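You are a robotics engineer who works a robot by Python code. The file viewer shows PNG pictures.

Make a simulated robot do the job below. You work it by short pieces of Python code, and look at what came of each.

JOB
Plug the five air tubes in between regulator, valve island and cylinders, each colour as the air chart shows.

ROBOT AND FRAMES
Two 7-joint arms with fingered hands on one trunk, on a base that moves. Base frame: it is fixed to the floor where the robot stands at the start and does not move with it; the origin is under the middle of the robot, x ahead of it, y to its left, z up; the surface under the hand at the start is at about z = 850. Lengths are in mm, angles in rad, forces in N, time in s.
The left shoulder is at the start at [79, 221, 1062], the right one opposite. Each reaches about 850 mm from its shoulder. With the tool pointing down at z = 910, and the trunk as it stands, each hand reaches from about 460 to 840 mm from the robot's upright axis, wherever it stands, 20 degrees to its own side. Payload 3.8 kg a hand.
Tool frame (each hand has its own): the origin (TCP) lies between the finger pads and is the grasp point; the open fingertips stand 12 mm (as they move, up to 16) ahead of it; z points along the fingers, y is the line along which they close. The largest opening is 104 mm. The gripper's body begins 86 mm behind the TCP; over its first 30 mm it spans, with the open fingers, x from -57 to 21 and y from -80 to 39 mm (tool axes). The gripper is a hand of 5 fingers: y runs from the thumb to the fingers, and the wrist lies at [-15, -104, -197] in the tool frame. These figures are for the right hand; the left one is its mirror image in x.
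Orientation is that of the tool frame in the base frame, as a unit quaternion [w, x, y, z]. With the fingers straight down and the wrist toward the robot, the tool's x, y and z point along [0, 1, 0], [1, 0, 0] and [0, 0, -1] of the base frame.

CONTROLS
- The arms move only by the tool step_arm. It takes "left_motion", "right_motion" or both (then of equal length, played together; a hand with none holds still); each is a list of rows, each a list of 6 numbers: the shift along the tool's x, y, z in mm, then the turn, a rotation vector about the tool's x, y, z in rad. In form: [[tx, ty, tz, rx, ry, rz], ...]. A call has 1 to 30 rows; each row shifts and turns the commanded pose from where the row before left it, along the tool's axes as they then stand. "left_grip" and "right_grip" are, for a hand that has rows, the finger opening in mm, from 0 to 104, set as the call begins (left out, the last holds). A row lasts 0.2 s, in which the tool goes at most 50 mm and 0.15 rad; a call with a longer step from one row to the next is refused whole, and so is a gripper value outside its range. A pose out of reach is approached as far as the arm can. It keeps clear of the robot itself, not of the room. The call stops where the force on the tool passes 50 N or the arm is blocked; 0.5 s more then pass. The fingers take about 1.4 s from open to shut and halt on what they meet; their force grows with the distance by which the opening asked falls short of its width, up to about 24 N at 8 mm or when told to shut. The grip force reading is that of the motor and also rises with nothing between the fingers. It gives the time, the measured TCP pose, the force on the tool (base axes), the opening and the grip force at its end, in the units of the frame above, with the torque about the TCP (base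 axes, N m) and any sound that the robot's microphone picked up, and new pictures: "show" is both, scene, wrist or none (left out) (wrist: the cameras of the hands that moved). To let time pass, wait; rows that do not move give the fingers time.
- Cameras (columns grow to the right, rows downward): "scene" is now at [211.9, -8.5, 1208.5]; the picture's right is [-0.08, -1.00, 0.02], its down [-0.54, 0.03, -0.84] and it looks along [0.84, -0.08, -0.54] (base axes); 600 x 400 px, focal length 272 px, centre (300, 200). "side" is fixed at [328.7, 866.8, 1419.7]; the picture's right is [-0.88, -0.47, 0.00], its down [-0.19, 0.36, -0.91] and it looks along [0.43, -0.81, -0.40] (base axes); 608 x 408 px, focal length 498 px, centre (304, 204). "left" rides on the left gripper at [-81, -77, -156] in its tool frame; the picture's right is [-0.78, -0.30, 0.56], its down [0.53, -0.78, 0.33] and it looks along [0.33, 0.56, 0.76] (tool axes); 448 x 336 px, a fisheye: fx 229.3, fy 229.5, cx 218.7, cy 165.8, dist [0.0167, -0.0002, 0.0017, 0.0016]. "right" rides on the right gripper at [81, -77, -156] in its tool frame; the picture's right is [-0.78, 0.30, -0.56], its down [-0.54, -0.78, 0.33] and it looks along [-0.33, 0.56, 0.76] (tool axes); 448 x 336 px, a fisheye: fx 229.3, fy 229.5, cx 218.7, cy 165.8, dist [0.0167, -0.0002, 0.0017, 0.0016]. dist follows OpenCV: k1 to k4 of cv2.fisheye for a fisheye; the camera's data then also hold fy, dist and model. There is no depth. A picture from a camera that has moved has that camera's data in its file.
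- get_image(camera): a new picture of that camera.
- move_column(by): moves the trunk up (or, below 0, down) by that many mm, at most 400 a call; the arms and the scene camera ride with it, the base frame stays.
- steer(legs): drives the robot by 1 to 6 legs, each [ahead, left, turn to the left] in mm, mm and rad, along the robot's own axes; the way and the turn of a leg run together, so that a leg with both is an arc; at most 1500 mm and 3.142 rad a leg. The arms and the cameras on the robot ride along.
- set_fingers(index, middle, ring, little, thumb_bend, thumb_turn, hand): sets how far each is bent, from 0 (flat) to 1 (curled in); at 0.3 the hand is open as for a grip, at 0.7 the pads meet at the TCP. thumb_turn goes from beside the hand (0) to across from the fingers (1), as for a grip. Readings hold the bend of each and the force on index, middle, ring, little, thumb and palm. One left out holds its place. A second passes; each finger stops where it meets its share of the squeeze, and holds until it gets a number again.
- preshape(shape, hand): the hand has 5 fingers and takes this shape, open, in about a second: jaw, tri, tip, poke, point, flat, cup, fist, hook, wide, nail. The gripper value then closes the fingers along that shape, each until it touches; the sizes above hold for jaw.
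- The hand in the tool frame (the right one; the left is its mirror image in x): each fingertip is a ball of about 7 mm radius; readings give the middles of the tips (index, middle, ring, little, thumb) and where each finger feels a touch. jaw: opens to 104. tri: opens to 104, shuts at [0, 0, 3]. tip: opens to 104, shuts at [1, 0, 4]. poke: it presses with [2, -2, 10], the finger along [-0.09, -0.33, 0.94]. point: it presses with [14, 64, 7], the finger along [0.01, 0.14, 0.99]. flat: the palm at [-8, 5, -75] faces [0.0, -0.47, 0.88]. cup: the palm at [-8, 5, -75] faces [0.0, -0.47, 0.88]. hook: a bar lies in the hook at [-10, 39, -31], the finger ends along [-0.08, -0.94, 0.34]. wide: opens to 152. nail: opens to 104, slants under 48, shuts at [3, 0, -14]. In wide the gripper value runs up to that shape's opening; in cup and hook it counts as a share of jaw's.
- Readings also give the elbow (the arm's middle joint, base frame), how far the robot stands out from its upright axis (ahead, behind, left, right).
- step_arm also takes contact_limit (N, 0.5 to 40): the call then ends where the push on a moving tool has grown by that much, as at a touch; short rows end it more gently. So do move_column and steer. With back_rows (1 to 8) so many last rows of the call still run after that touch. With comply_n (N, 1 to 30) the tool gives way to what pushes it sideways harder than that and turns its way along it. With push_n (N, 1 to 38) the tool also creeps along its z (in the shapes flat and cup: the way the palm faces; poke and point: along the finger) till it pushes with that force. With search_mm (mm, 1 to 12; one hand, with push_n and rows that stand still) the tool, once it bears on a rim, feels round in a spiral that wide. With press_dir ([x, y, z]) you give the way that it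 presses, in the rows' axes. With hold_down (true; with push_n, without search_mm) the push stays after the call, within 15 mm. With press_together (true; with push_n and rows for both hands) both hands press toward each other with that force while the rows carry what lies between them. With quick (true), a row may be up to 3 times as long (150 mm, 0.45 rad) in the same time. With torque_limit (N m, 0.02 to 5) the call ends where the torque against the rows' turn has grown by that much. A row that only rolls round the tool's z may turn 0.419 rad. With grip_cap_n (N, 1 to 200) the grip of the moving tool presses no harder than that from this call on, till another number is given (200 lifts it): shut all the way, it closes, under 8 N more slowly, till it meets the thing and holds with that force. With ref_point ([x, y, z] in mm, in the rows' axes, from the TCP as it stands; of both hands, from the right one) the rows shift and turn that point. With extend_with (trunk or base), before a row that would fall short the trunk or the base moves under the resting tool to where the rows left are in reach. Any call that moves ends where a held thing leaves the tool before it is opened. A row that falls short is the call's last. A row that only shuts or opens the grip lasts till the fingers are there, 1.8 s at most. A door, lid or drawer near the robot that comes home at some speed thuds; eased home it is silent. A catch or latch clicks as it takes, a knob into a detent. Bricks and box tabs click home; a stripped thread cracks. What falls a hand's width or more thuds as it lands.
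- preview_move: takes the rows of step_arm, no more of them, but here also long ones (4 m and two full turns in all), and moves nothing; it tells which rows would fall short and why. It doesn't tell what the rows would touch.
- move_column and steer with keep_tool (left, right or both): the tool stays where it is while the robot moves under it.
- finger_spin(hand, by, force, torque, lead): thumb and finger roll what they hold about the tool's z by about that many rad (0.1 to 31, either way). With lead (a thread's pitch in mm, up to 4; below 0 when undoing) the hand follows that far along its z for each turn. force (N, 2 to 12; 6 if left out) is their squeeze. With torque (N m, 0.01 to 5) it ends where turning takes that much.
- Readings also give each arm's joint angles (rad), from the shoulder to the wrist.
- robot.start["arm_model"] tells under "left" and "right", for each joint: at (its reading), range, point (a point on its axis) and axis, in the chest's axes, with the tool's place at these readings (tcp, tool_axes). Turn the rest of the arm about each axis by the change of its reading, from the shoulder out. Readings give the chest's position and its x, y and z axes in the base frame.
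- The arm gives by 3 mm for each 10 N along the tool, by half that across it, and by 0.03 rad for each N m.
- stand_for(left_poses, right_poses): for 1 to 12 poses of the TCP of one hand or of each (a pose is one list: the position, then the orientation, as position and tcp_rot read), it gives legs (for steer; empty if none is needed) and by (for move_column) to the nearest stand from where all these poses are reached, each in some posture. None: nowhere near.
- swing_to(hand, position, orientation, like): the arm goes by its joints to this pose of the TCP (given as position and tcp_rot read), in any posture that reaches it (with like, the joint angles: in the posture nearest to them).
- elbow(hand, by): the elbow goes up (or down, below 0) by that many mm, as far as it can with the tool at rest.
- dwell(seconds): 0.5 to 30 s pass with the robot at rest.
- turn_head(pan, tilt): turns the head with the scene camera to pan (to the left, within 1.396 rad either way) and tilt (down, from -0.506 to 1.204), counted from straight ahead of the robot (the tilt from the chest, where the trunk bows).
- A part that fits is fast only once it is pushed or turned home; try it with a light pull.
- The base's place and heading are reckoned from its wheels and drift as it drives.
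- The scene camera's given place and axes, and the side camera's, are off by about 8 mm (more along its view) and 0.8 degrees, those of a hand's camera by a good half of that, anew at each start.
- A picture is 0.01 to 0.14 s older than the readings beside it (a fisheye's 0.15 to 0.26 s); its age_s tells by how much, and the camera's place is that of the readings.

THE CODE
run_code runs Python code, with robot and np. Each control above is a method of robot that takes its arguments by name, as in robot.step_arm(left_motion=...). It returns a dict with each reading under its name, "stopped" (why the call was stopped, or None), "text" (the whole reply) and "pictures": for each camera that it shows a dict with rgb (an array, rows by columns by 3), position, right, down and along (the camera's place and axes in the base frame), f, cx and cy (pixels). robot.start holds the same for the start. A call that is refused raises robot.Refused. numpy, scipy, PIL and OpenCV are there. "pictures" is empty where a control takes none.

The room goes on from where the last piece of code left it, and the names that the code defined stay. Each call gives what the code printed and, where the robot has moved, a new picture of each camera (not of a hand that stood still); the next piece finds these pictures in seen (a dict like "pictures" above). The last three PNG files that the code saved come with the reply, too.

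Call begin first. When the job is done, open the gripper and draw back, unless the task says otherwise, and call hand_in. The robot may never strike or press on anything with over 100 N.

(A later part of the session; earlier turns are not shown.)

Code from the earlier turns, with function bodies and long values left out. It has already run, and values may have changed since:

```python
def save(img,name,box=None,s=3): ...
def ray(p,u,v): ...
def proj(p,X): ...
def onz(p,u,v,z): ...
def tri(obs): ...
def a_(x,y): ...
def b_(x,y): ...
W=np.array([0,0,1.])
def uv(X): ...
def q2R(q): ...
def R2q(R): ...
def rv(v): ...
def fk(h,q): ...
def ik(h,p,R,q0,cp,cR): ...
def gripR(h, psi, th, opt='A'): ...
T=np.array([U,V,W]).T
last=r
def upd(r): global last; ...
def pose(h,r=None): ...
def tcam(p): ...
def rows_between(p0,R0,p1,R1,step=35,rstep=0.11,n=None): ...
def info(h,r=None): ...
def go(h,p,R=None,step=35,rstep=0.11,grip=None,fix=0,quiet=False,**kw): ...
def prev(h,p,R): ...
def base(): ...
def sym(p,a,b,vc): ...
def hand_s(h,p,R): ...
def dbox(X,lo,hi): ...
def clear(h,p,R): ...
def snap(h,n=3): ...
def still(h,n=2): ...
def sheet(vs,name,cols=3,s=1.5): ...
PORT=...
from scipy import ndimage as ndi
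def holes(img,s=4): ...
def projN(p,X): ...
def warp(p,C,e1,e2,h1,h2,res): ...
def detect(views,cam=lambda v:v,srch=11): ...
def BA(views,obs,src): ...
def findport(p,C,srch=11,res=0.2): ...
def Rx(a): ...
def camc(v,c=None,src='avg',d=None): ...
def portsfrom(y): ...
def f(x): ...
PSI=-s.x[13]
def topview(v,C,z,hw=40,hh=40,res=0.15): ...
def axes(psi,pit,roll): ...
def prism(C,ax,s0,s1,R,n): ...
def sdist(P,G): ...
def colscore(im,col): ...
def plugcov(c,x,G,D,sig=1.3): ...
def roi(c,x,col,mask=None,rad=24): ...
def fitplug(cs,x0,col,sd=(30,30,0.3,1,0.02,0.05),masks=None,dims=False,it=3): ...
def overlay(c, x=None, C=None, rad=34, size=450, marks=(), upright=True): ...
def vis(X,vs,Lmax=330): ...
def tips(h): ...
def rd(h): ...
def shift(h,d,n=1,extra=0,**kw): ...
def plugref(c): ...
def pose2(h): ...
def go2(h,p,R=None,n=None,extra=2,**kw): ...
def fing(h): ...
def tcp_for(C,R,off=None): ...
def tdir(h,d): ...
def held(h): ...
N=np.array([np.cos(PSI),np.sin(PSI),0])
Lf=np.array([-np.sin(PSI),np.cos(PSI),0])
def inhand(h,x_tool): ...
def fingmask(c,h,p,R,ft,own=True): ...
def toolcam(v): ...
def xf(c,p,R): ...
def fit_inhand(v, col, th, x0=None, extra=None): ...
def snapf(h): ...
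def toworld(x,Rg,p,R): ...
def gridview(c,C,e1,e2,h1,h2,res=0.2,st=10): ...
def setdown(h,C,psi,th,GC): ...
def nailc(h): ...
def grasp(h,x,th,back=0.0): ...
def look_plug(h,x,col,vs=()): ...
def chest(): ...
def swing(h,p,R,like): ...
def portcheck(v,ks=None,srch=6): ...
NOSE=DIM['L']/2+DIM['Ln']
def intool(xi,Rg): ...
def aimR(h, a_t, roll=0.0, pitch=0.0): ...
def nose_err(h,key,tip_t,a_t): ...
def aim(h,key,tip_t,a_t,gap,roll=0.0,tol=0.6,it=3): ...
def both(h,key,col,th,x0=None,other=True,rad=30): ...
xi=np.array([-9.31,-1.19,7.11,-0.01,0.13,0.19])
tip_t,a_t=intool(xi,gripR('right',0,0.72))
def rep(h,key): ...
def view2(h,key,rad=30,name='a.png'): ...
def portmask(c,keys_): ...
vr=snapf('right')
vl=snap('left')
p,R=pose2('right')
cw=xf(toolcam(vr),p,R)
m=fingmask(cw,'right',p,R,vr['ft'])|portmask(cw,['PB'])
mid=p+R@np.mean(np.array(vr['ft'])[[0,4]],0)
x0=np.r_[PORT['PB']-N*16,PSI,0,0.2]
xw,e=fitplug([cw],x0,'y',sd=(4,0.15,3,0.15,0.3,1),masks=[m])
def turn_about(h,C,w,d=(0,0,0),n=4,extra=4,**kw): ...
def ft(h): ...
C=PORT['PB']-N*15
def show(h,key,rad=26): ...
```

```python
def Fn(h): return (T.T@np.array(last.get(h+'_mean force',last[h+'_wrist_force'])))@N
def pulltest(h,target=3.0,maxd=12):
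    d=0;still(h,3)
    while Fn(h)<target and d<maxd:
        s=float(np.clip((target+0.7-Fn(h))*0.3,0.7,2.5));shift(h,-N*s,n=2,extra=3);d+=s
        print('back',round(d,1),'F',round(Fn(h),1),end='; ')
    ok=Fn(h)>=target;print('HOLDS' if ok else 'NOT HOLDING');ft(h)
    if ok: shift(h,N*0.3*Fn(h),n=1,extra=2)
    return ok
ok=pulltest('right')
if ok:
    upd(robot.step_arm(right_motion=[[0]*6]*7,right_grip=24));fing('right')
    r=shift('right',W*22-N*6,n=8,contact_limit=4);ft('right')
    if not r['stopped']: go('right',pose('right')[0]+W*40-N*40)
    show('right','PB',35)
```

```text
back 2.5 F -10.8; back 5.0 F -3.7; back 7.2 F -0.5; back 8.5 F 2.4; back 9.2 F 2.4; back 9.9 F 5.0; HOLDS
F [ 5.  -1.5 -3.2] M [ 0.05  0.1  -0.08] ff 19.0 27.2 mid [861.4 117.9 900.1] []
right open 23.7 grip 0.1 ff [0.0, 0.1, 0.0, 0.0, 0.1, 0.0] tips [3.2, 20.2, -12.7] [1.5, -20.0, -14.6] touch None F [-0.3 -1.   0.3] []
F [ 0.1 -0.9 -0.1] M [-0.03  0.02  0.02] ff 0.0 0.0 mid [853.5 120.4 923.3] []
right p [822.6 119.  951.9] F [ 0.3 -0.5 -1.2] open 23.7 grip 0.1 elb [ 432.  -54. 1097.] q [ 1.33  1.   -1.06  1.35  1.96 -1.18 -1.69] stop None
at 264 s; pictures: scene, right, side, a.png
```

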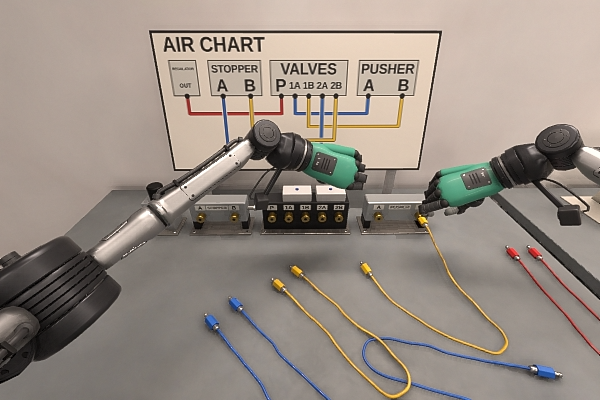

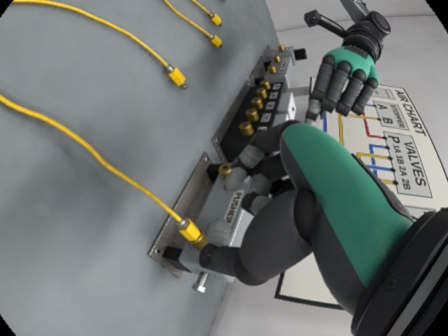

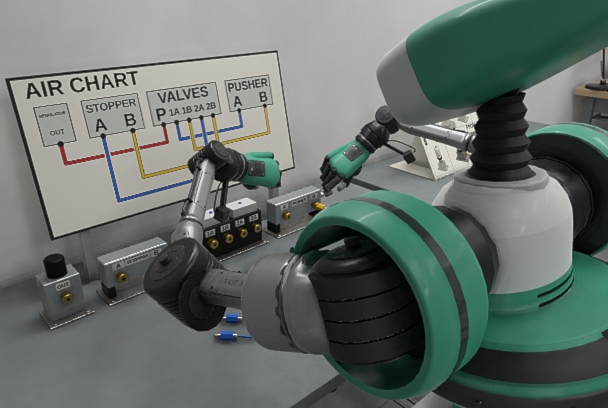

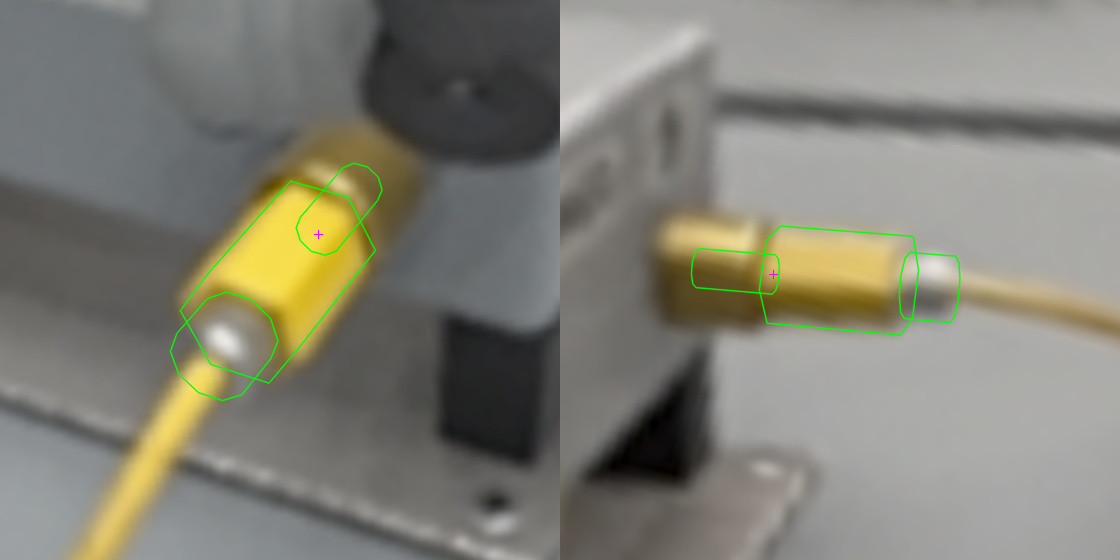

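```python
def gosafe(h,p,R,**kw):
    t=prev(h,p,R)['text']
    if not t.startswith('every'): print('NOT IN REACH',t[:300]);raise RuntimeError('reach')
    r=go(h,p,R,**kw)
    if r['stopped']: raise RuntimeError('stopped')
    return r
def headcam():
    p=tcam(robot.get_image(camera='scene')['pictures']['scene']);p['h']='scene';return p
def coarse(c,C,col,rad=45):
    # plug centre and heading near C from a top-down warp
    res=0.5;im=warp(c,[C[0],C[1],858],[0,-1,0],[-1,0,0],rad+40,rad+40,res)
    m=colscore(im,col)>0.5;dt=ndi.distance_transform_edt(m)*res
    n=m.shape[0];yy,xx=np.mgrid[:n,:n];uu=C[0]+rad+40-yy*res;vv=C[1]+rad+40-xx*res
    dt2=ndi.gaussian_filter(dt,4)*(np.hypot(uu-C[0],vv-C[1])<rad)
    iy,ix=np.unravel_index(dt2.argmax(),dt.shape);u0,v0=uu[iy,ix],vv[iy,ix]
    core=(dt>0.6*dt[iy,ix])&(np.hypot(uu-u0,vv-v0)<14);u0,v0=uu[core].mean(),vv[core].mean()
    rr=np.hypot(uu-u0,vv-v0);ring=m&(rr>22)&(rr<32);an=np.arctan2(vv-v0,uu-u0)[ring]
    hh,ed=np.histogram(an,36,(-np.pi,np.pi));a0=ed[hh.argmax()]+np.pi/36
    psi=np.angle(-np.exp(1j*an[np.abs(np.angle(np.exp(1j*(an-a0))))<0.4]).mean())
    return np.array([u0,v0,857.3,psi,0,0])
gosafe('left',[800,620,1020],gripR('left',-0.6,0.9))
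hc=headcam();x=coarse(hc,onz(hc,366,269,858),'y');print(x)
def hover(h,x,col,th=0.72,z1=950):
    R=gripR(h,x[3],th)
    gosafe(h,tcp_for([x[0],x[1],z1],R,nailc(h)),R);still(h);v1=snap(h);portcheck(v1)
    x1=coarse(camc(v1),x,col,22)
    if abs(np.angle(np.exp(1j*(x1[3]-x[3]))))>0.5: x1[3]=x[3]
    x,e=fitplug([camc(v1)],x1,col,sd=(30,30,0.02,1,0.005,0.05));print('far',x,round(e,3));xf_=x.copy()
    R=gripR(h,x[3],th)
    gosafe(h,tcp_for([x[0],x[1],886],R,nailc(h)),R,step=20)
    x,c=look_plug(h,x,col,[v1])
    sheet([overlay(camc(v1),x,rad=60,size=500),overlay(c,x,rad=60,size=500,marks=tips(h))],'a.png',2,1)
    return x
gosafe('right',[790,200,960],gripR('right',0.1,0.65))
x=hover('right',x,'y')
```

```text
left p [ 802.5  618.2 1022.1] F [-0.7  1.1 -0.7] open 18.4 grip 0.1 elb [ 429.  845. 1067.] q [ 1.13  0.95 -0.7   1.42  2.09 -1.34 -2.18] stop None
[773.8  260.42 857.3    0.33   0.     0.  ]
right p [788.1 202.8 961. ] F [ 0.2  0.3 -0.2] open 23.7 grip 0.1 elb [ 406.  -70. 1095.] q [ 1.25  1.1  -1.07  1.76  1.78 -0.9  -1.41] stop None
right p [787.3 262.7 941.1] F [ 0.3 -0.3 -0.1] open 23.7 grip 0.1 elb [ 430.  -48. 1076.] q [ 1.2   0.97 -1.08  1.71  1.85 -0.89 -1.68] stop None
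port offsets (v,z) {'A2': array([ 0.4, -1. ]), 'PA': array([ 1. , -0.8])}
far [753.67 266.22 857.3    0.34   0.    -0.  ] 0.068
right p [764.1 270.7 876.1] F [ 0.4  0.1 -0.3] open 23.7 grip 0.1 elb [ 413.  -57. 1058.] q [ 1.1   1.   -1.14  1.75  1.84 -0.76 -1.73] stop None
plug [753.22 265.57 857.29   0.34   0.    -0.07] 0.108
at 271 s; pictures: scene, right, left, side, a.png
```

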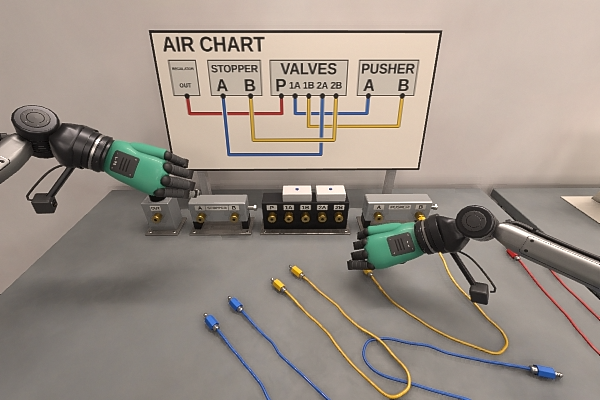

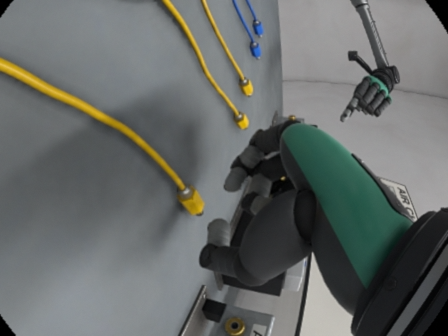

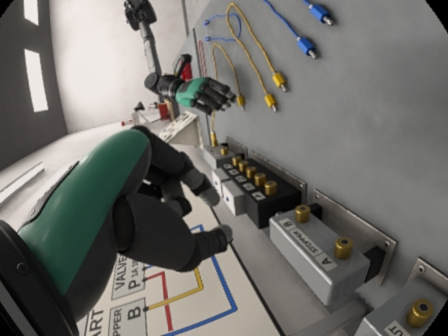

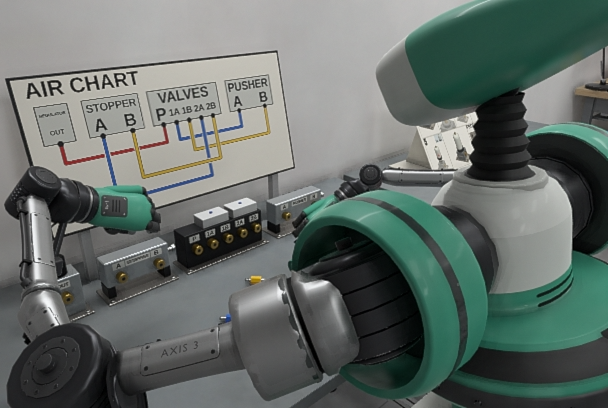

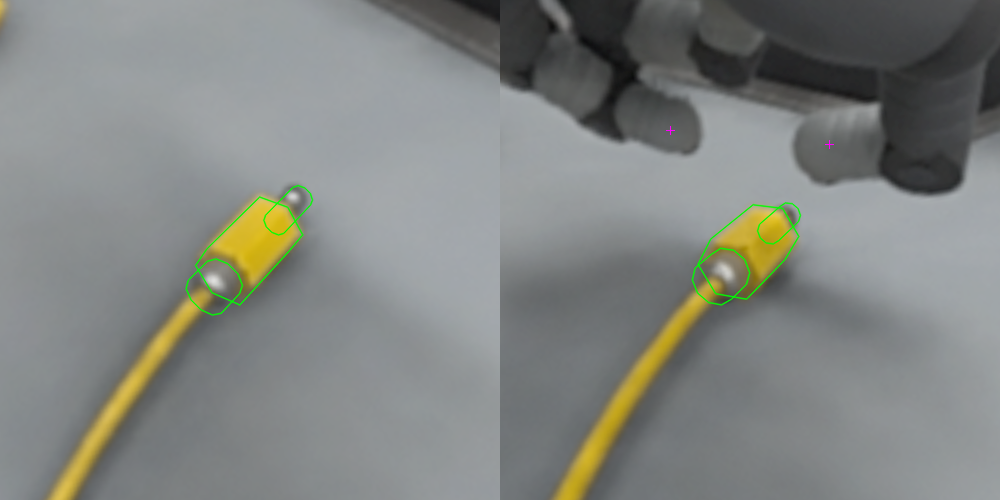

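```python
def gc(h): return np.array([3.5 if h=='right' else -3.5,-1.2,-13.0])
def standoff(h,key,col,th=0.72,gap=45,roll=0.0):
    global xi,tip_t,a_t
    R=rv(N*roll)@gripR(h,PSI,th)
    gosafe(h,tcp_for(PORT[key]-N*(NOSE+gap),R,gc(h)),R,step=10,rstep=0.05);fing(h)
    assert held(h)
    measure(h,key,col,th)
def measure(h,key,col,th=0.72,name='a.png'):
    global xi,tip_t,a_t
    o='left' if h=='right' else 'right'
    still(h);v=snapf(h);vo=snap(o);p,R=pose2(h);cw=xf(toolcam(v),p,R)
    xi,e,c,Rg,mid=fit_inhand(v,col,th,extra=portmask(cw,list(PORT)) if col=='y' else None);print('inhand',xi,round(e,3),mid)
    tip_t,a_t=intool(xi,Rg);xw=toworld(xi,Rg,p,R);portcheck(v)
    sheet([overlay(c,xi,rad=28,size=500),overlay(camc(vo),xw,rad=40,size=500)],name,2,1)
upd(robot.step_arm(right_motion=[[0]*6]*4,right_grip=27))
ok=grasp('right',x,0.72,back=1.0);print(ok)
if ok:
    shift('right',W*25,n=4)
    standoff('right','B1','y')
```

```text
err [ 0.46  0.19 -0.65]
right open 26.9 grip 0.0 ff [0.0, 0.0, 0.1, 0.1, 0.0, 0.0] tips [2.2, 20.9, -13.4] [2.1, -21.2, -16.0] touch None F [ 0.   0.  -0.8] []
[857.76 859.88] stopped in row 12 (right hand): the force on the tool changed by as much as was asked; the commanded pose now lies on the row's line, as far along as the tool got
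right open 10.8 grip 4.8 ff [7.1, 0.1, 0.1, 0.1, 5.9, 0.0] tips [2.9, 12.0, -14.7] [2.5, -15.1, -14.8] touch [[2.4, 6.8, -10.5], None, None, None, [4.2, -9.0, -13.7]] F [-1.  -0.5  2.3] []
right open 11.5 grip 2.6 ff [2.8, 0.0, 0.0, 0.0, 2.6, 0.0] tips [3.2, 12.0, -13.1] [2.5, -15.1, -14.8] touch [[3.2, 5.2, -12.9], None, None, None, [3.9, -9.9, -12.3]] F [ 0.2  0.2 -1.6] []
right open 9.3 grip 10.3 ff [9.7, 0.0, 0.0, 0.0, 10.0, 0.0] tips [4.0, 11.9, -14.2] [2.0, -13.9, -15.9] touch [[2.5, 5.7, -11.7], None, None, None, [1.7, -8.8, -12.1]] F [ 0.2 -0.2  0.6] []
True
right p [811.5 396.5 892.7] F [ 0.4 -0.3 -0.5] open 9.2 grip 10.3 elb [ 491.   31. 1042.] q [ 1.24  0.62 -1.26  1.68  1.06 -0.71 -0.8 ] stop None
right open 9.2 grip 10.3 ff [9.9, 0.0, 0.1, 0.1, 9.7, 0.0] tips [4.0, 11.9, -14.2] [2.0, -13.9, -15.9] touch [[2.7, 6.2, -11.7], None, None, None, [2.7, -8.8, -11.9]] F [ 0.4 -0.3 -0.5] []
inhand [-9.57 -0.97  7.41  0.1   0.23 -0.14] 0.097 [-12.18  -1.     9.34]
port offsets (v,z) {'SB': array([ 1. , -1.6]), 'A2': array([ 0.2, -1.2]), 'B2': array([ 0.2, -1.6])}
at 288 s; pictures: scene, right, side, a.png
```

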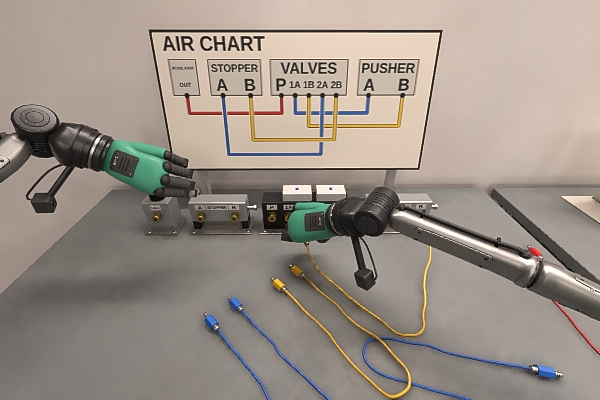

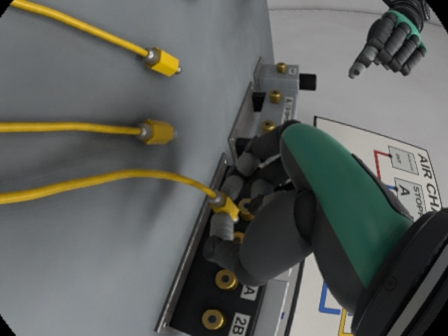

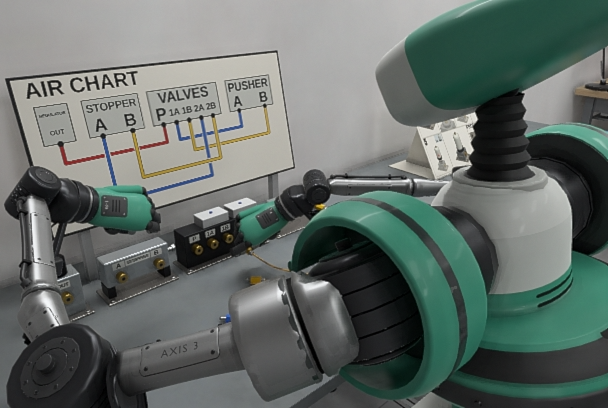

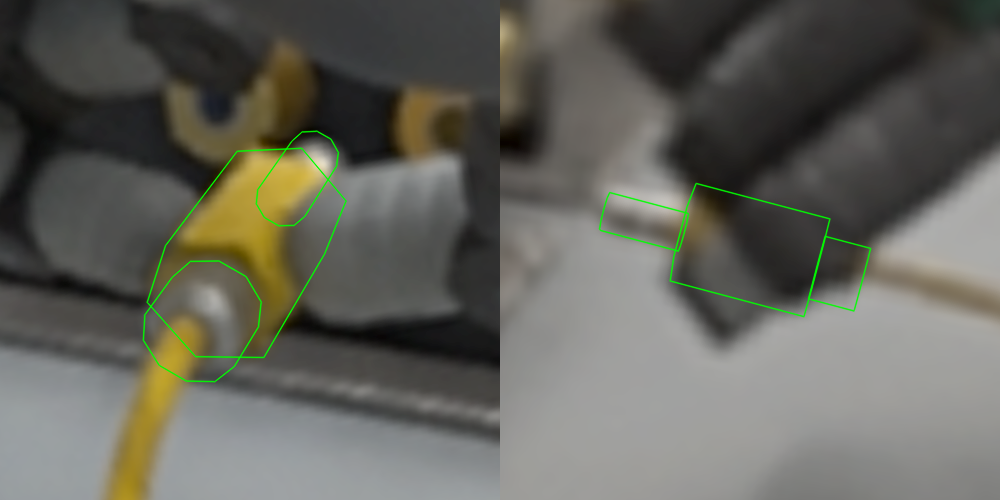

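```python
def visual_err(h,key):
    v=snapf(h);p,R=pose2(h);c=xf(toolcam(v),p,R);offs=[];ws=[];ks=[]
    for k,X in PORT.items():
        if k==key or k in DONE: continue
        d=X-c['position'];L=np.linalg.norm(d);px=proj(c,X)
        if L>330 or d[0]/L<0.55 or not(8<px[0]<440 and 8<px[1]<328): continue
        Y,s,im,q=findport(c,X,5)
        if s>0.92: offs.append(Y-X);ws.append(1/(np.linalg.norm(X-PORT[key])+40)**2);ks.append(k)
    off=np.average(offs,0,ws)*0.8 if offs else np.zeros(3)
    d=p+R@tip_t-PORT[key]-off;a=R@a_t
    e=np.array([d@N,d@Lf,d[2]]);print('vis err',e.round(2),'axis',np.round([a@Lf,a[2]],3),'off',off.round(1),ks);return e
DONE={'PB'}
def aim(h,key,gap=4,roll=0.0,pitch=0.0,tol=0.7):
    R=aimR(h,a_t,roll,pitch)
    go2(h,PORT[key]-N*(gap+12)-R@tip_t,R,extra=3)
    g=gap+12
    for stp in [5,4,3,0,0]:
        e=visual_err(h,key)
        if stp==0 and np.hypot(e[1],e[2])<tol: break
        adv=min(stp,max(-e[0]-gap,0)) if stp else 0
        shift(h,N*adv-(e[1]*Lf+e[2]*W)*(0.8 if stp else 0.6),n=2,extra=3)
    else: e=visual_err(h,key)
    return e
aim('right','B1');view2('right','B1')
```

```text
vis err [-16.44  -0.38   0.38] axis [-0.  0.] off [0.  0.4 0.1] ['SB', 'B2']
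vis err [-12.01  -1.44   0.63] axis [-0.  0.] off [ 0.   0.1 -0.7] ['SB', 'B2']
vis err [-6.96  0.93  0.81] axis [-0.  0.] off [ 0.  -0.6 -1.2] ['SB', 'B2']
vis err [-3.55 -0.03  0.04] axis [-0.  0.] off [ 0.  -0.2  0.2] ['SB', 'B2']
at 293 s; pictures: scene, right, side, a.png
```

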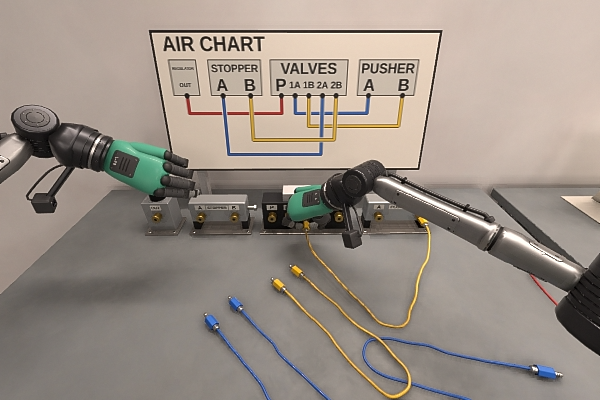

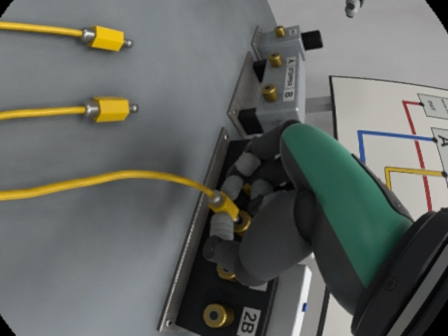

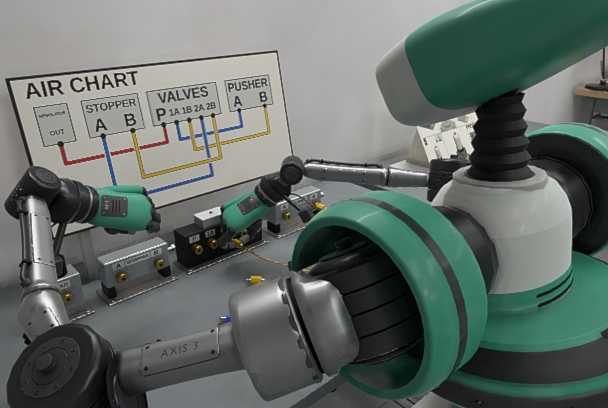

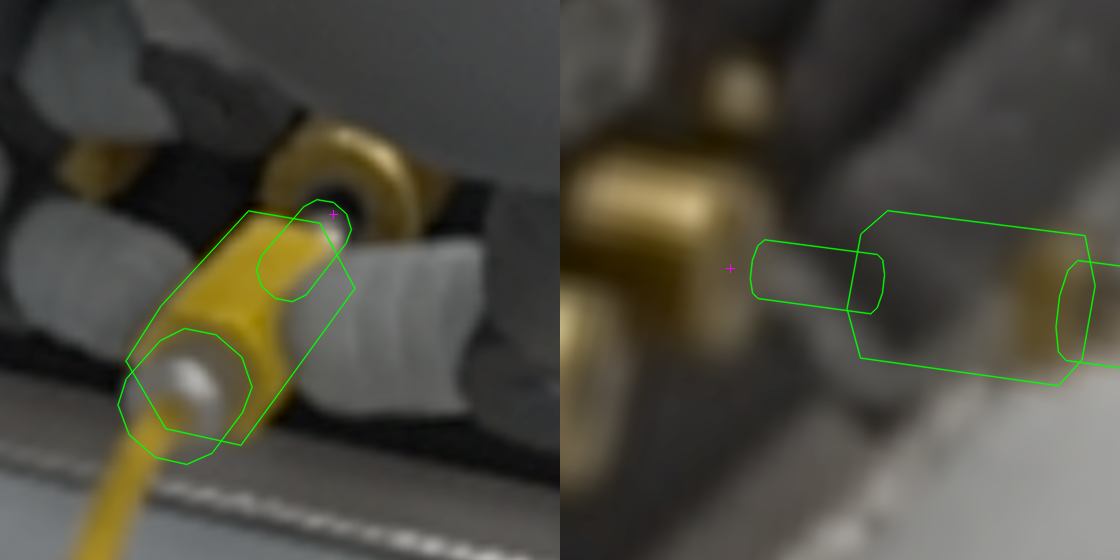

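```python
shift('right',W*1.3+N*0.5,n=1,extra=3)
r=shift('right',N*16,n=16,contact_limit=4);rep('right','B1');still('right',4);ft('right');fing('right')
show('right','B1')
```

```text
nose [ 5.   0.7 -0.1] F [ 0.2  2.  -1.8] open 8.4 ff [20.5, 0.0, 0.0, 0.0, 19.3, 0.0] ["stopped in row 12 (right hand): the force on the tool changed by as much as was asked; the commanded pose now lies on the row's line, as far along as the tool got"]
F [-0.8  2.8 -1.9] M [-0.03  0.01  0.03] ff 23.3 20.3 mid [849.4 394.1 902.2] []
right open 8.2 grip 24.5 ff [23.3, 0.0, 0.0, 0.1, 20.3, 0.1] tips [2.5, 10.7, -13.2] [2.4, -13.8, -14.4] touch [[0.9, 5.8, -9.8], None, None, None, [2.2, -9.8, -10.7]] F [ 0.2  3.1 -2.2] []
at 297 s; pictures: scene, right, side, a.png
```

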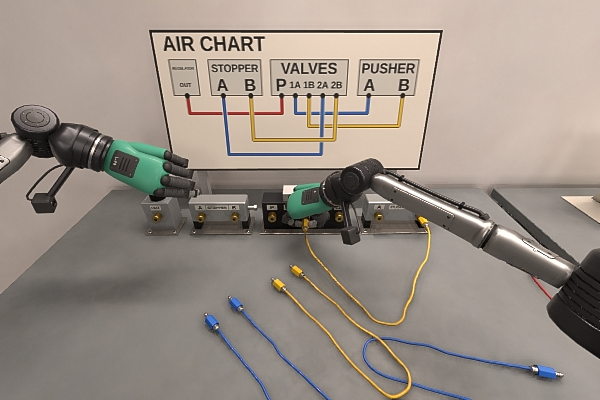

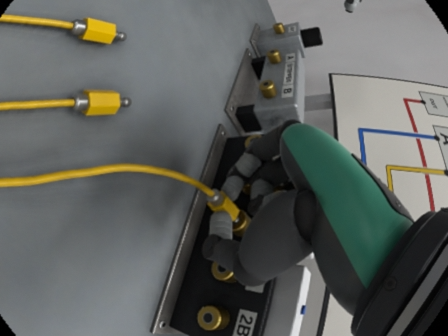

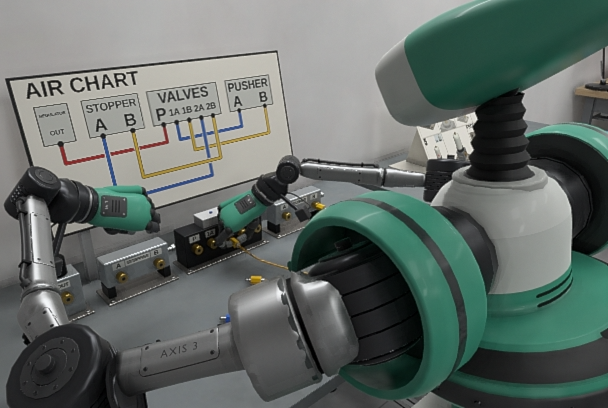

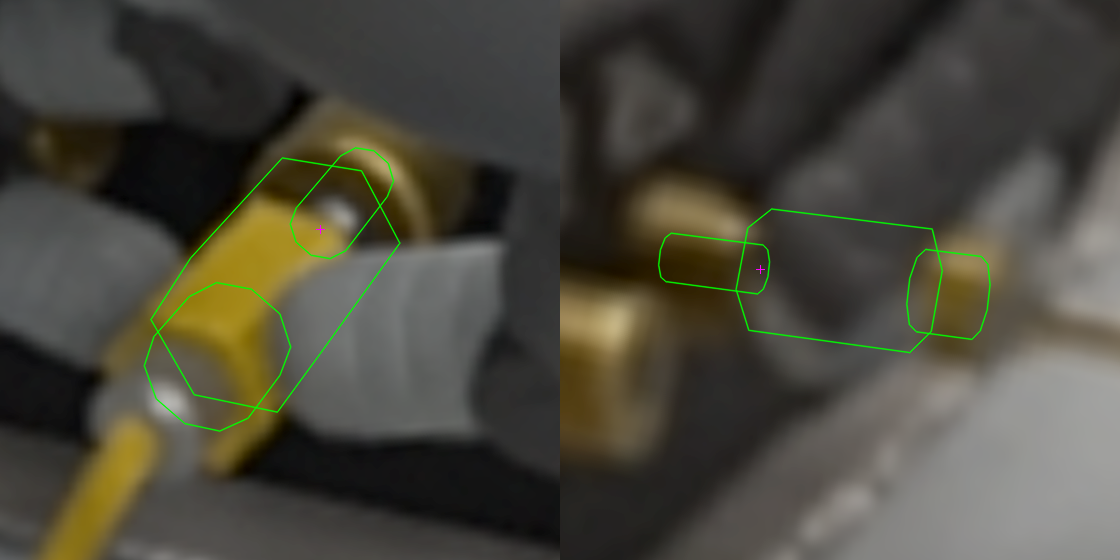

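```python
def pushhome(h,key,lim=20):
    snapped=False
    for i in range(4):
        r=shift(h,N*(10 if i==0 else 4),n=12 if i==0 else 6,contact_limit=float(np.clip(lim+Fn(h),3,lim)));ft(h)
        if 'snap' in r['text'] or 'click' in r['text']: snapped=True;break
        if r['stopped']: break
    fing(h);return snapped
turn_about('right',tips('right').mean(0),W*0.06,d=-W*0.6);ft('right')
ok=pushhome('right','B1',18);print(ok)
show('right','B1')
```

```text
F [-0.7  3.  -1.8] M [-0.04  0.02  0.03] ff 21.5 20.3 mid [848.8 393.3 902.1] []
F [-11.3   1.7  -1.3] M [-0.03 -0.1   0.05] ff 24.4 24.2 mid [853.3 395.2 900.3] []
F [-3.8 -1.1  1.5] M [-0.   -0.02  0.03] ff 19.2 24.7 mid [854.4 394.2 901.2] ["stopped in row 6 (right hand): the force on the tool changed by as much as was asked; the commanded pose now lies on the row's line, as far along as the tool got"]
right open 9.2 grip 24.1 ff [19.2, 0.0, 0.0, 0.9, 24.7, 0.0] tips [5.2, 9.5, -14.0] [3.9, -13.5, -15.3] touch [[3.1, 6.2, -13.3], None, None, [-51.2, 10.6, -41.7], [4.3, -8.5, -12.3]] F [-3.8 -1.1  1.5] []
False
at 304 s; pictures: scene, right, side, a.png
```

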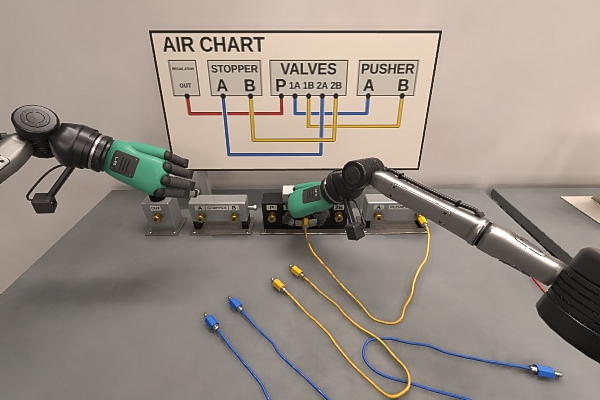

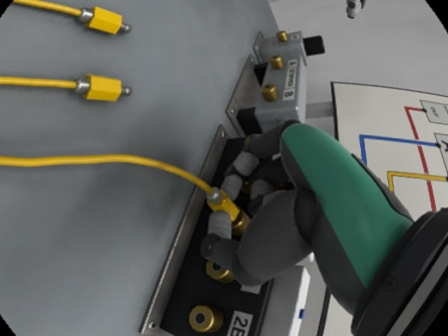

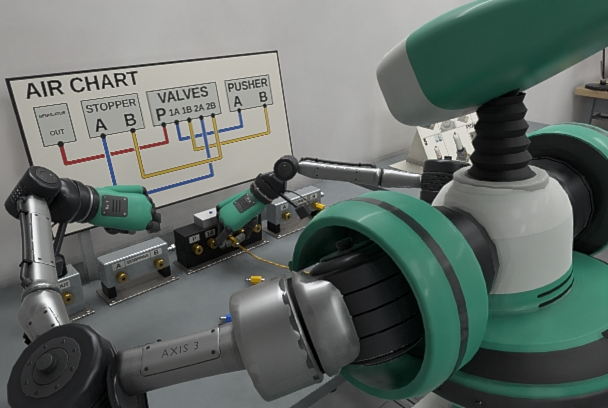

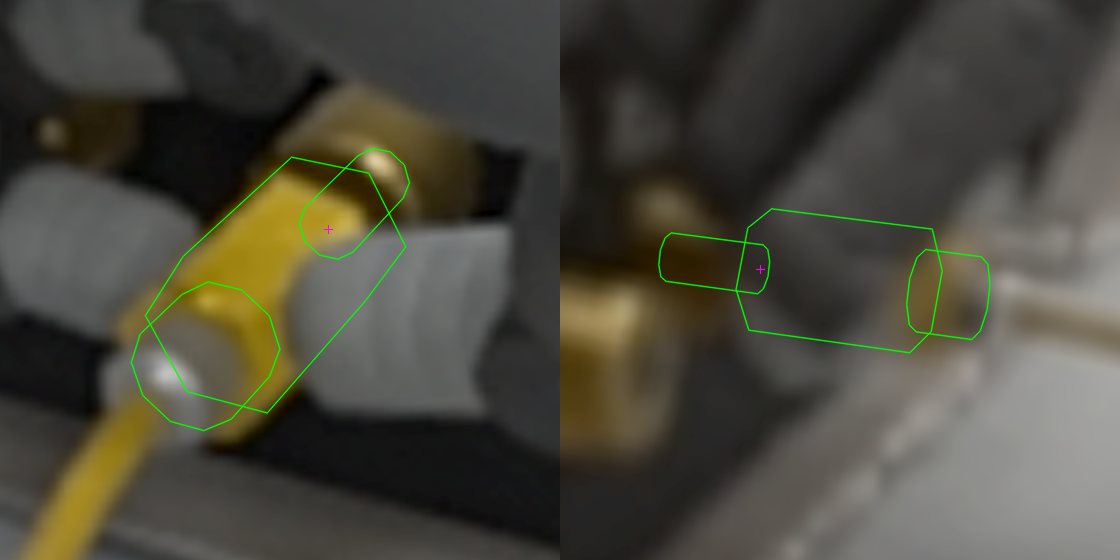

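```python
shift('right',-N*1.5,n=1,extra=2);ft('right')
for i in range(2):
    p,R=pose2('right');C=p+R@np.array([3.5,-1.2,-12.8])
    turn_about('right',C,-Lf*0.1,n=4,extra=3);ft('right');print(last['right_finger forces'])
ok=pushhome('right','B1',20);print(ok)
show('right','B1')
```

```text
F [-1.3 -1.   1.9] M [0.02 0.04 0.02] ff 19.5 24.2 mid [854.2 394.  900.9] []
F [-0.5 -3.   1.7] M [0.   0.11 0.08] ff 19.3 26.5 mid [854.  393.9 900.2] []
[19.3, 0.1, 0.0, 0.0, 26.5, 0.1]
F [ 1.2 -2.5 -0.2] M [-0.04  0.12  0.06] ff 18.6 27.1 mid [853.8 394.  898. ] []
[18.6, 0.0, 0.0, 0.0, 27.1, 0.0]
F [-14.5  -4.2  -0.8] M [-0.06 -0.08  0.18] ff 21.8 28.3 mid [854.6 394.3 898.7] []
F [-5.7 -3.1  2.8] M [0.05 0.01 0.11] ff 19.3 26.5 mid [856.2 394.  898.9] ["stopped in row 6 (right hand): the force on the tool changed by as much as was asked; the commanded pose now lies on the row's line, as far along as the tool got"]
right open 9.0 grip 23.9 ff [19.3, 0.0, 0.0, 0.1, 26.5, 0.0] tips [4.0, 10.1, -14.1] [5.4, -14.5, -16.5] touch [[0.4, 5.1, -10.9], None, None, None, [6.4, -8.6, -14.4]] F [-5.7 -3.1  2.8] []
False
at 312 s; pictures: scene, right, side, a.png
```

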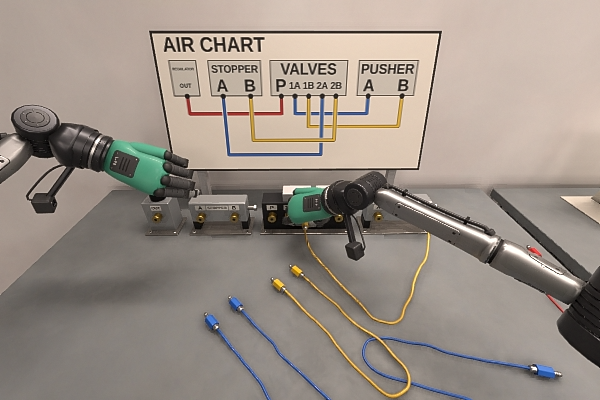

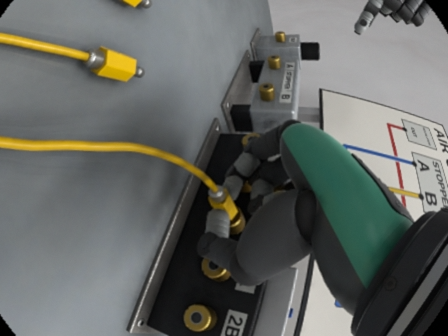

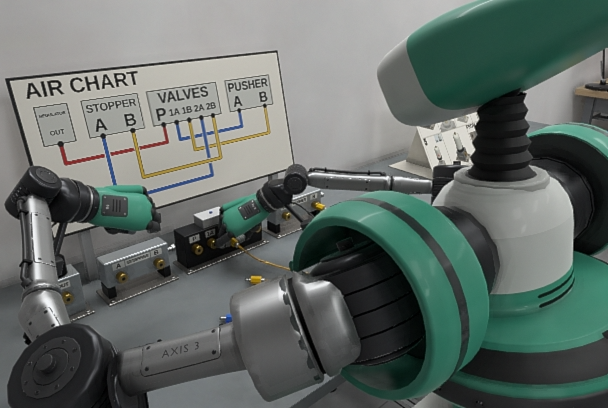

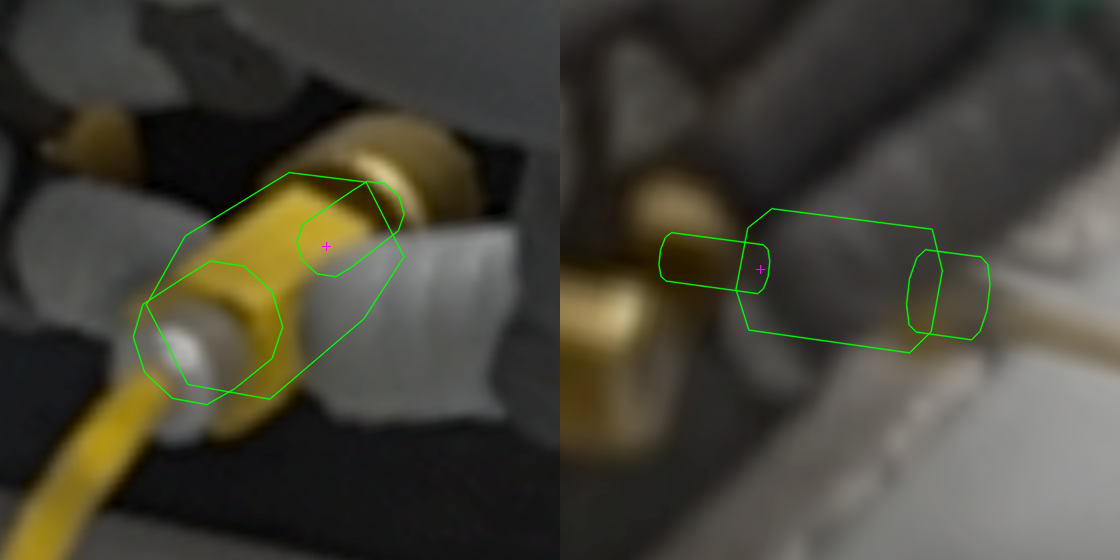

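```python
def Fv(h):
    F=T.T@np.array(last.get(h+'_mean force',last[h+'_wrist_force']));return np.array([F@N,F@Lf,F[2]])
def nullside(h,tol=0.9,it=4,gain=0.35):
    still(h,4)
    for i in range(it):
        F=Fv(h)
        if np.hypot(F[1],F[2])<tol: break
        d=np.clip(F[1:]*gain,-1.3,1.3);shift(h,d[0]*Lf+d[1]*W,n=1,extra=4);ft(h)
nullside('right')
show('right','B1')
```

```text
F [-6.6 -1.   0.3] M [-0.02 -0.04  0.05] ff 20.0 24.6 mid [856.  393.9 899. ] []
F [-6.6 -0.9  0.4] M [-0.01 -0.    0.05] ff 20.2 24.6 mid [856.  393.9 899.1] []
at 315 s; pictures: scene, side, a.png
```

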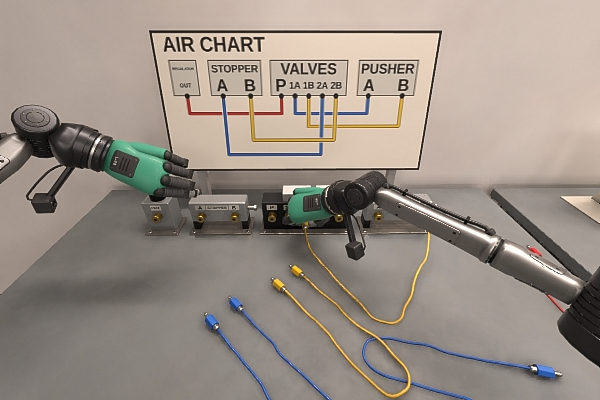

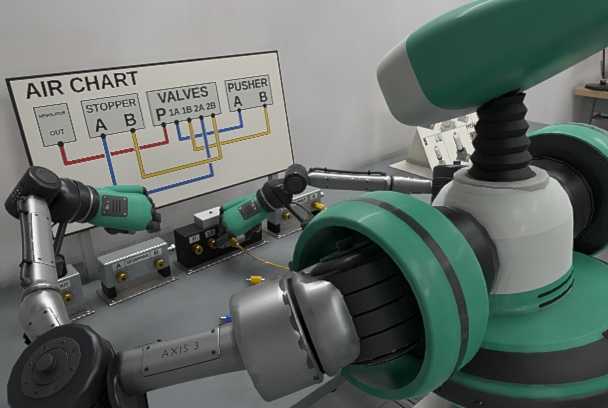

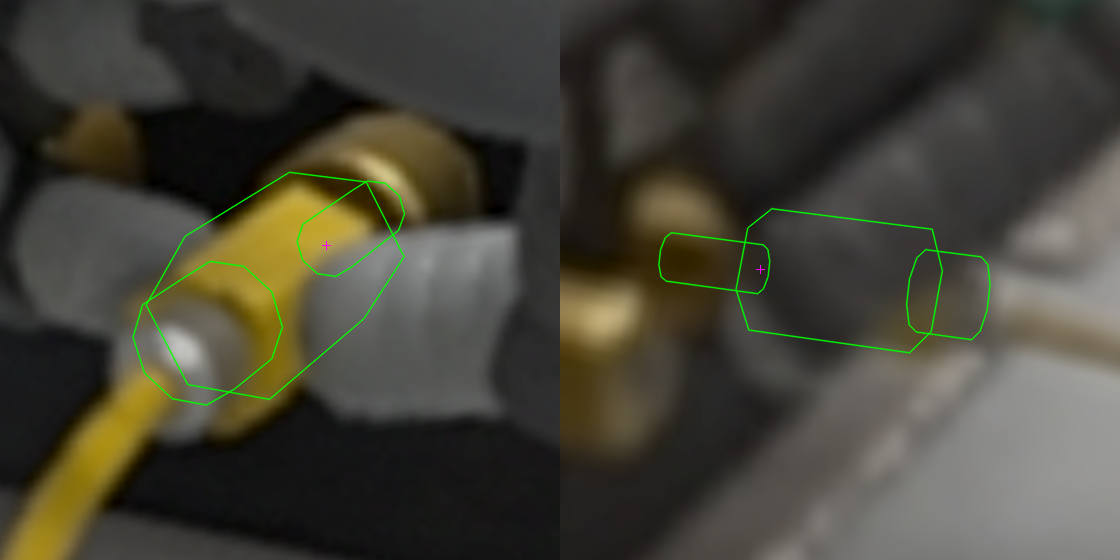

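```python
turn_about('right',PORT['B1']+N*3,Lf*0.06,n=3,extra=4);ft('right')
nullside('right')
def creep(h,F,n=14):
    r=upd(robot.step_arm(**{h+'_motion':[[0]*6]*n},push_n=F,press_dir=tdir(h,N)));ft(h);fing(h)
    return 'snap' in r['text']
ok=creep('right',22);print(ok)
show('right','B1')
```

```text
F [-6.7 -0.8 -0.7] M [ 0.02 -0.03  0.07] ff 19.6 22.9 mid [855.8 394.6 899.1] []
F [-6.8 -0.7 -0.9] M [-0.   -0.08  0.03] ff 19.7 22.8 mid [855.8 394.6 899.1] []
F [-6.9  0.3 -0.1] M [-0.03 -0.04  0.04] ff 20.7 22.7 mid [855.7 394.5 899.1] []
F [-19.2  -2.1  -0.6] M [ 0.01 -0.18  0.09] ff 22.0 27.1 mid [858.5 393.9 899.7] []
right open 9.9 grip 24.0 ff [22.0, 0.1, 0.0, 0.1, 27.1, 0.0] tips [3.7, 9.9, -15.2] [7.6, -13.7, -16.0] touch [[0.8, 4.5, -11.1], None, None, None, [7.0, -8.9, -14.9]] F [-21.6  -2.6  -1.1] []
False
at 322 s; pictures: scene, right, side, a.png
```

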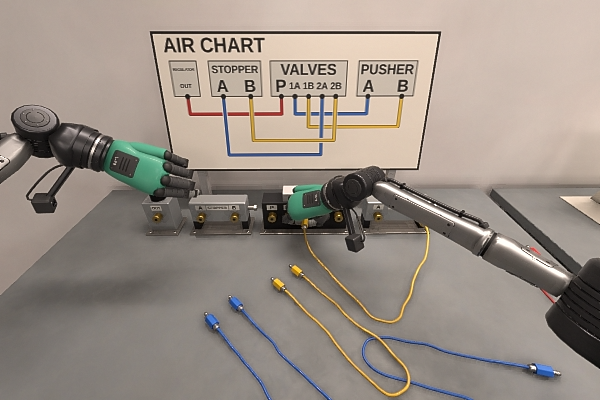

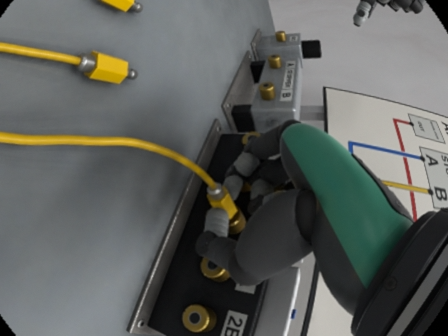

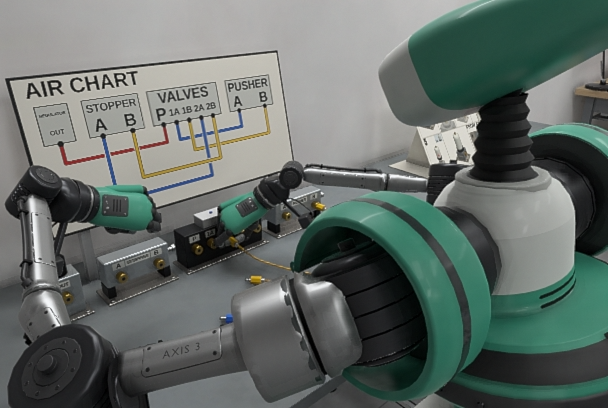

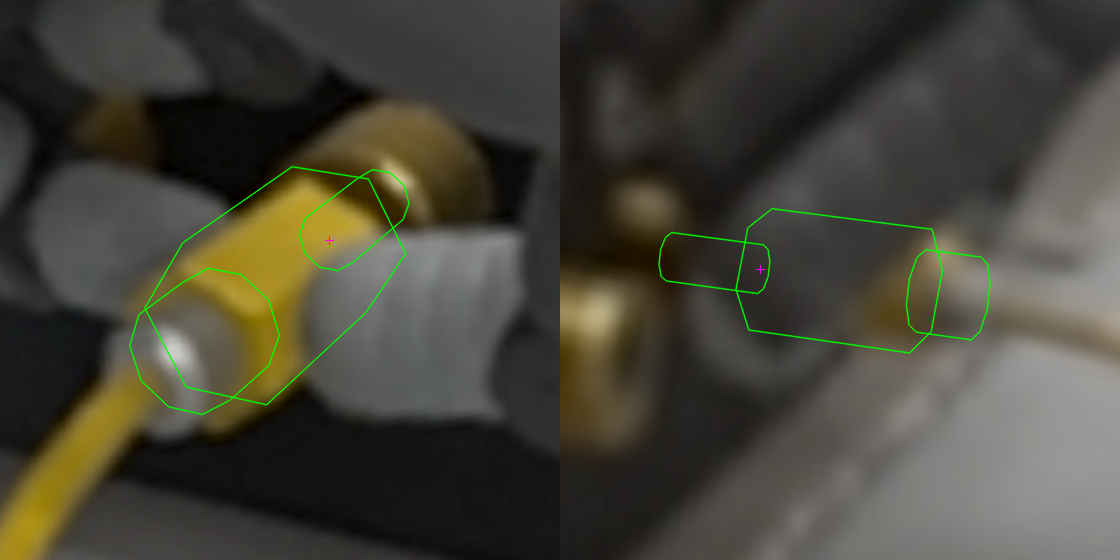

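```python
def wrench(h,C,n=4):
    Fs=[];Ms=[]
    for i in range(n):
        still(h,2);Fs.append(T.T@np.array(last.get(h+'_mean force',last[h+'_wrist_force'])));Ms.append(T.T@np.array(last[h+'_wrist_torque']))
    F=np.mean(Fs,0);M=np.mean(Ms,0)*1000+np.cross(pose(h)[0]-C,F)
    B=np.array([N,Lf,W]);print('wrench F',(B@F).round(1),'M(Nmm)',(B@M).round(0));return B@F,B@M
C=PORT['B1']+N*4
wrench('right',C)
for i in range(3):
    r=turn_about('right',C,W*0.05,n=3,extra=3);ft('right')
    if 'snap' in r['text']: break
    F,M=wrench('right',C,3)
    if M[2]<10: break
fing('right');show('right','B1')
```

```text
wrench F [-21.5  -1.9  -1.5] M(Nmm) [-23.  46. 157.]
F [-18.7  -2.3  -0.9] M [ 0.02 -0.16  0.1 ] ff 21.3 26.4 mid [858.8 394.8 900.1] []
wrench F [-18.   -1.7  -1.5] M(Nmm) [ -9.  36. 142.]
F [-13.7  -0.2  -0.4] M [ 0.02 -0.12  0.05] ff 21.9 24.4 mid [862.6 393.9 899.9] ['heard: snap']
right open 9.1 grip 23.9 ff [21.9, 0.0, 0.0, 0.6, 24.4, 0.0] tips [3.9, 9.6, -14.1] [7.6, -13.7, -16.0] touch [[2.0, 5.0, -11.6], None, None, [-50.1, 9.0, -41.3], [7.0, -8.0, -14.1]] F [-13.4   0.4   0.2] ['heard: snap']
at 328 s; pictures: scene, right, side, a.png
```

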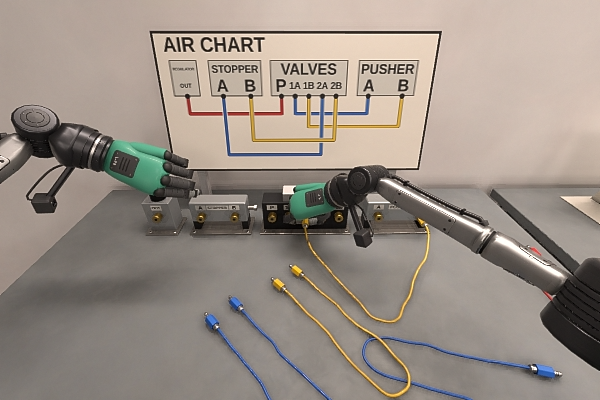

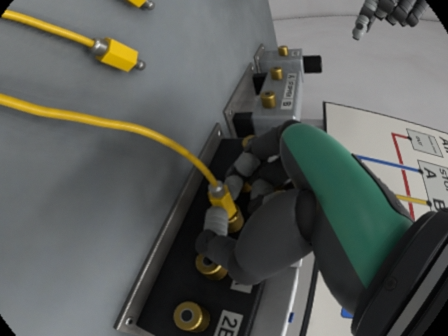

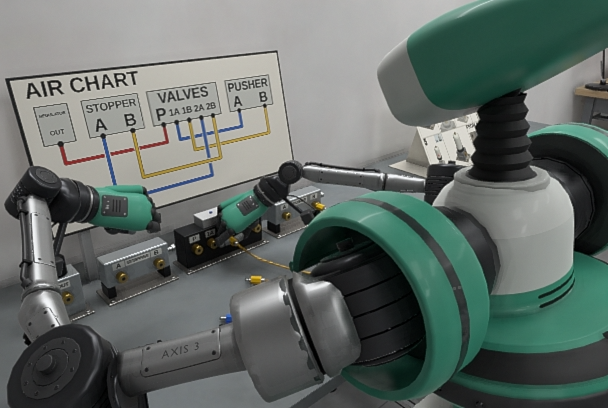

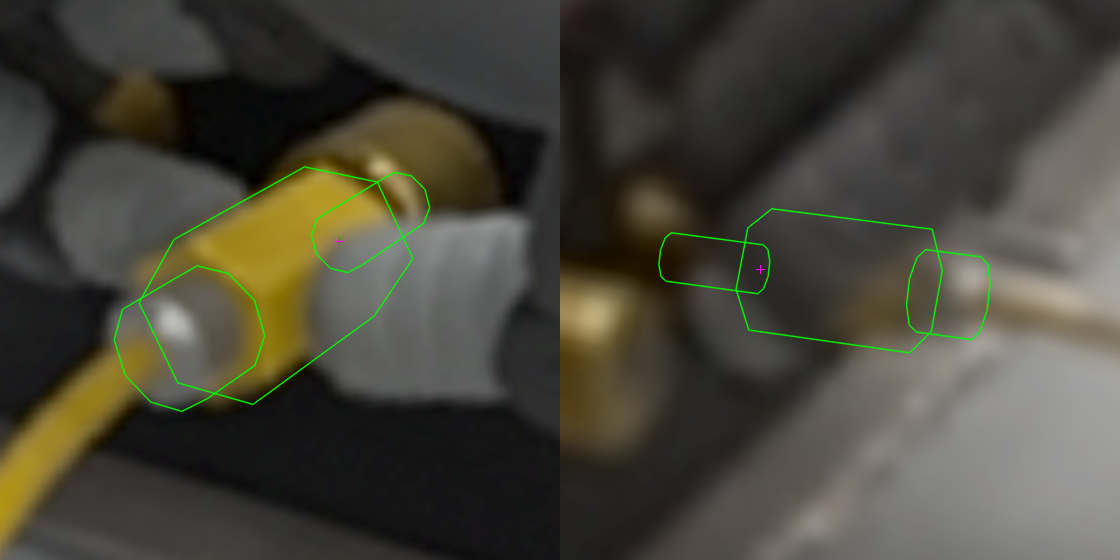

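```python
def release(h,roll=0.0,op=24):
    upd(robot.step_arm(**{h+'_motion':[[0]*6]*7,h+'_grip':op}));fing(h)
    up=rv(N*roll)@W
    r=shift(h,up*20-N*8,n=8,contact_limit=4);ft(h)
    if r['stopped']: return False
    go(h,pose(h)[0]+W*45-N*40);return True
ok=pulltest('right')
if ok:
    release('right');DONE.add('B1')
    show('right','B1',35)
```

```text
back 2.5 F -9.2; back 5.0 F -5.4; back 7.5 F -2.0; back 9.2 F -0.2; back 10.4 F 1.8; back 11.1 F 3.9; HOLDS
F [3.8 3.4 0.7] M [-0.04  0.1   0.03] ff 21.8 21.0 mid [859.7 393.8 899.3] []
right open 24.1 grip 0.2 ff [0.1, 0.0, 0.0, 0.0, 1.6, 0.1] tips [1.4, 20.9, -12.5] [2.1, -20.3, -14.9] touch [None, None, None, None, [-5.8, -42.3, -14.8]] F [-1.4 -0.9 -0.4] []
F [-0.1 -0.5 -0.5] M [-0.01 -0.01 -0.01] ff 0.0 0.0 mid [854.8 394.  920.4] []
right p [824.4 395.  955.2] F [-0.3 -0.6  1.1] open 23.8 grip 0.0 elb [ 507.   44. 1065.] q [ 1.33  0.56 -1.15  1.58  1.32 -0.91 -0.98] stop None
at 342 s; pictures: scene, right, side, a.png
```

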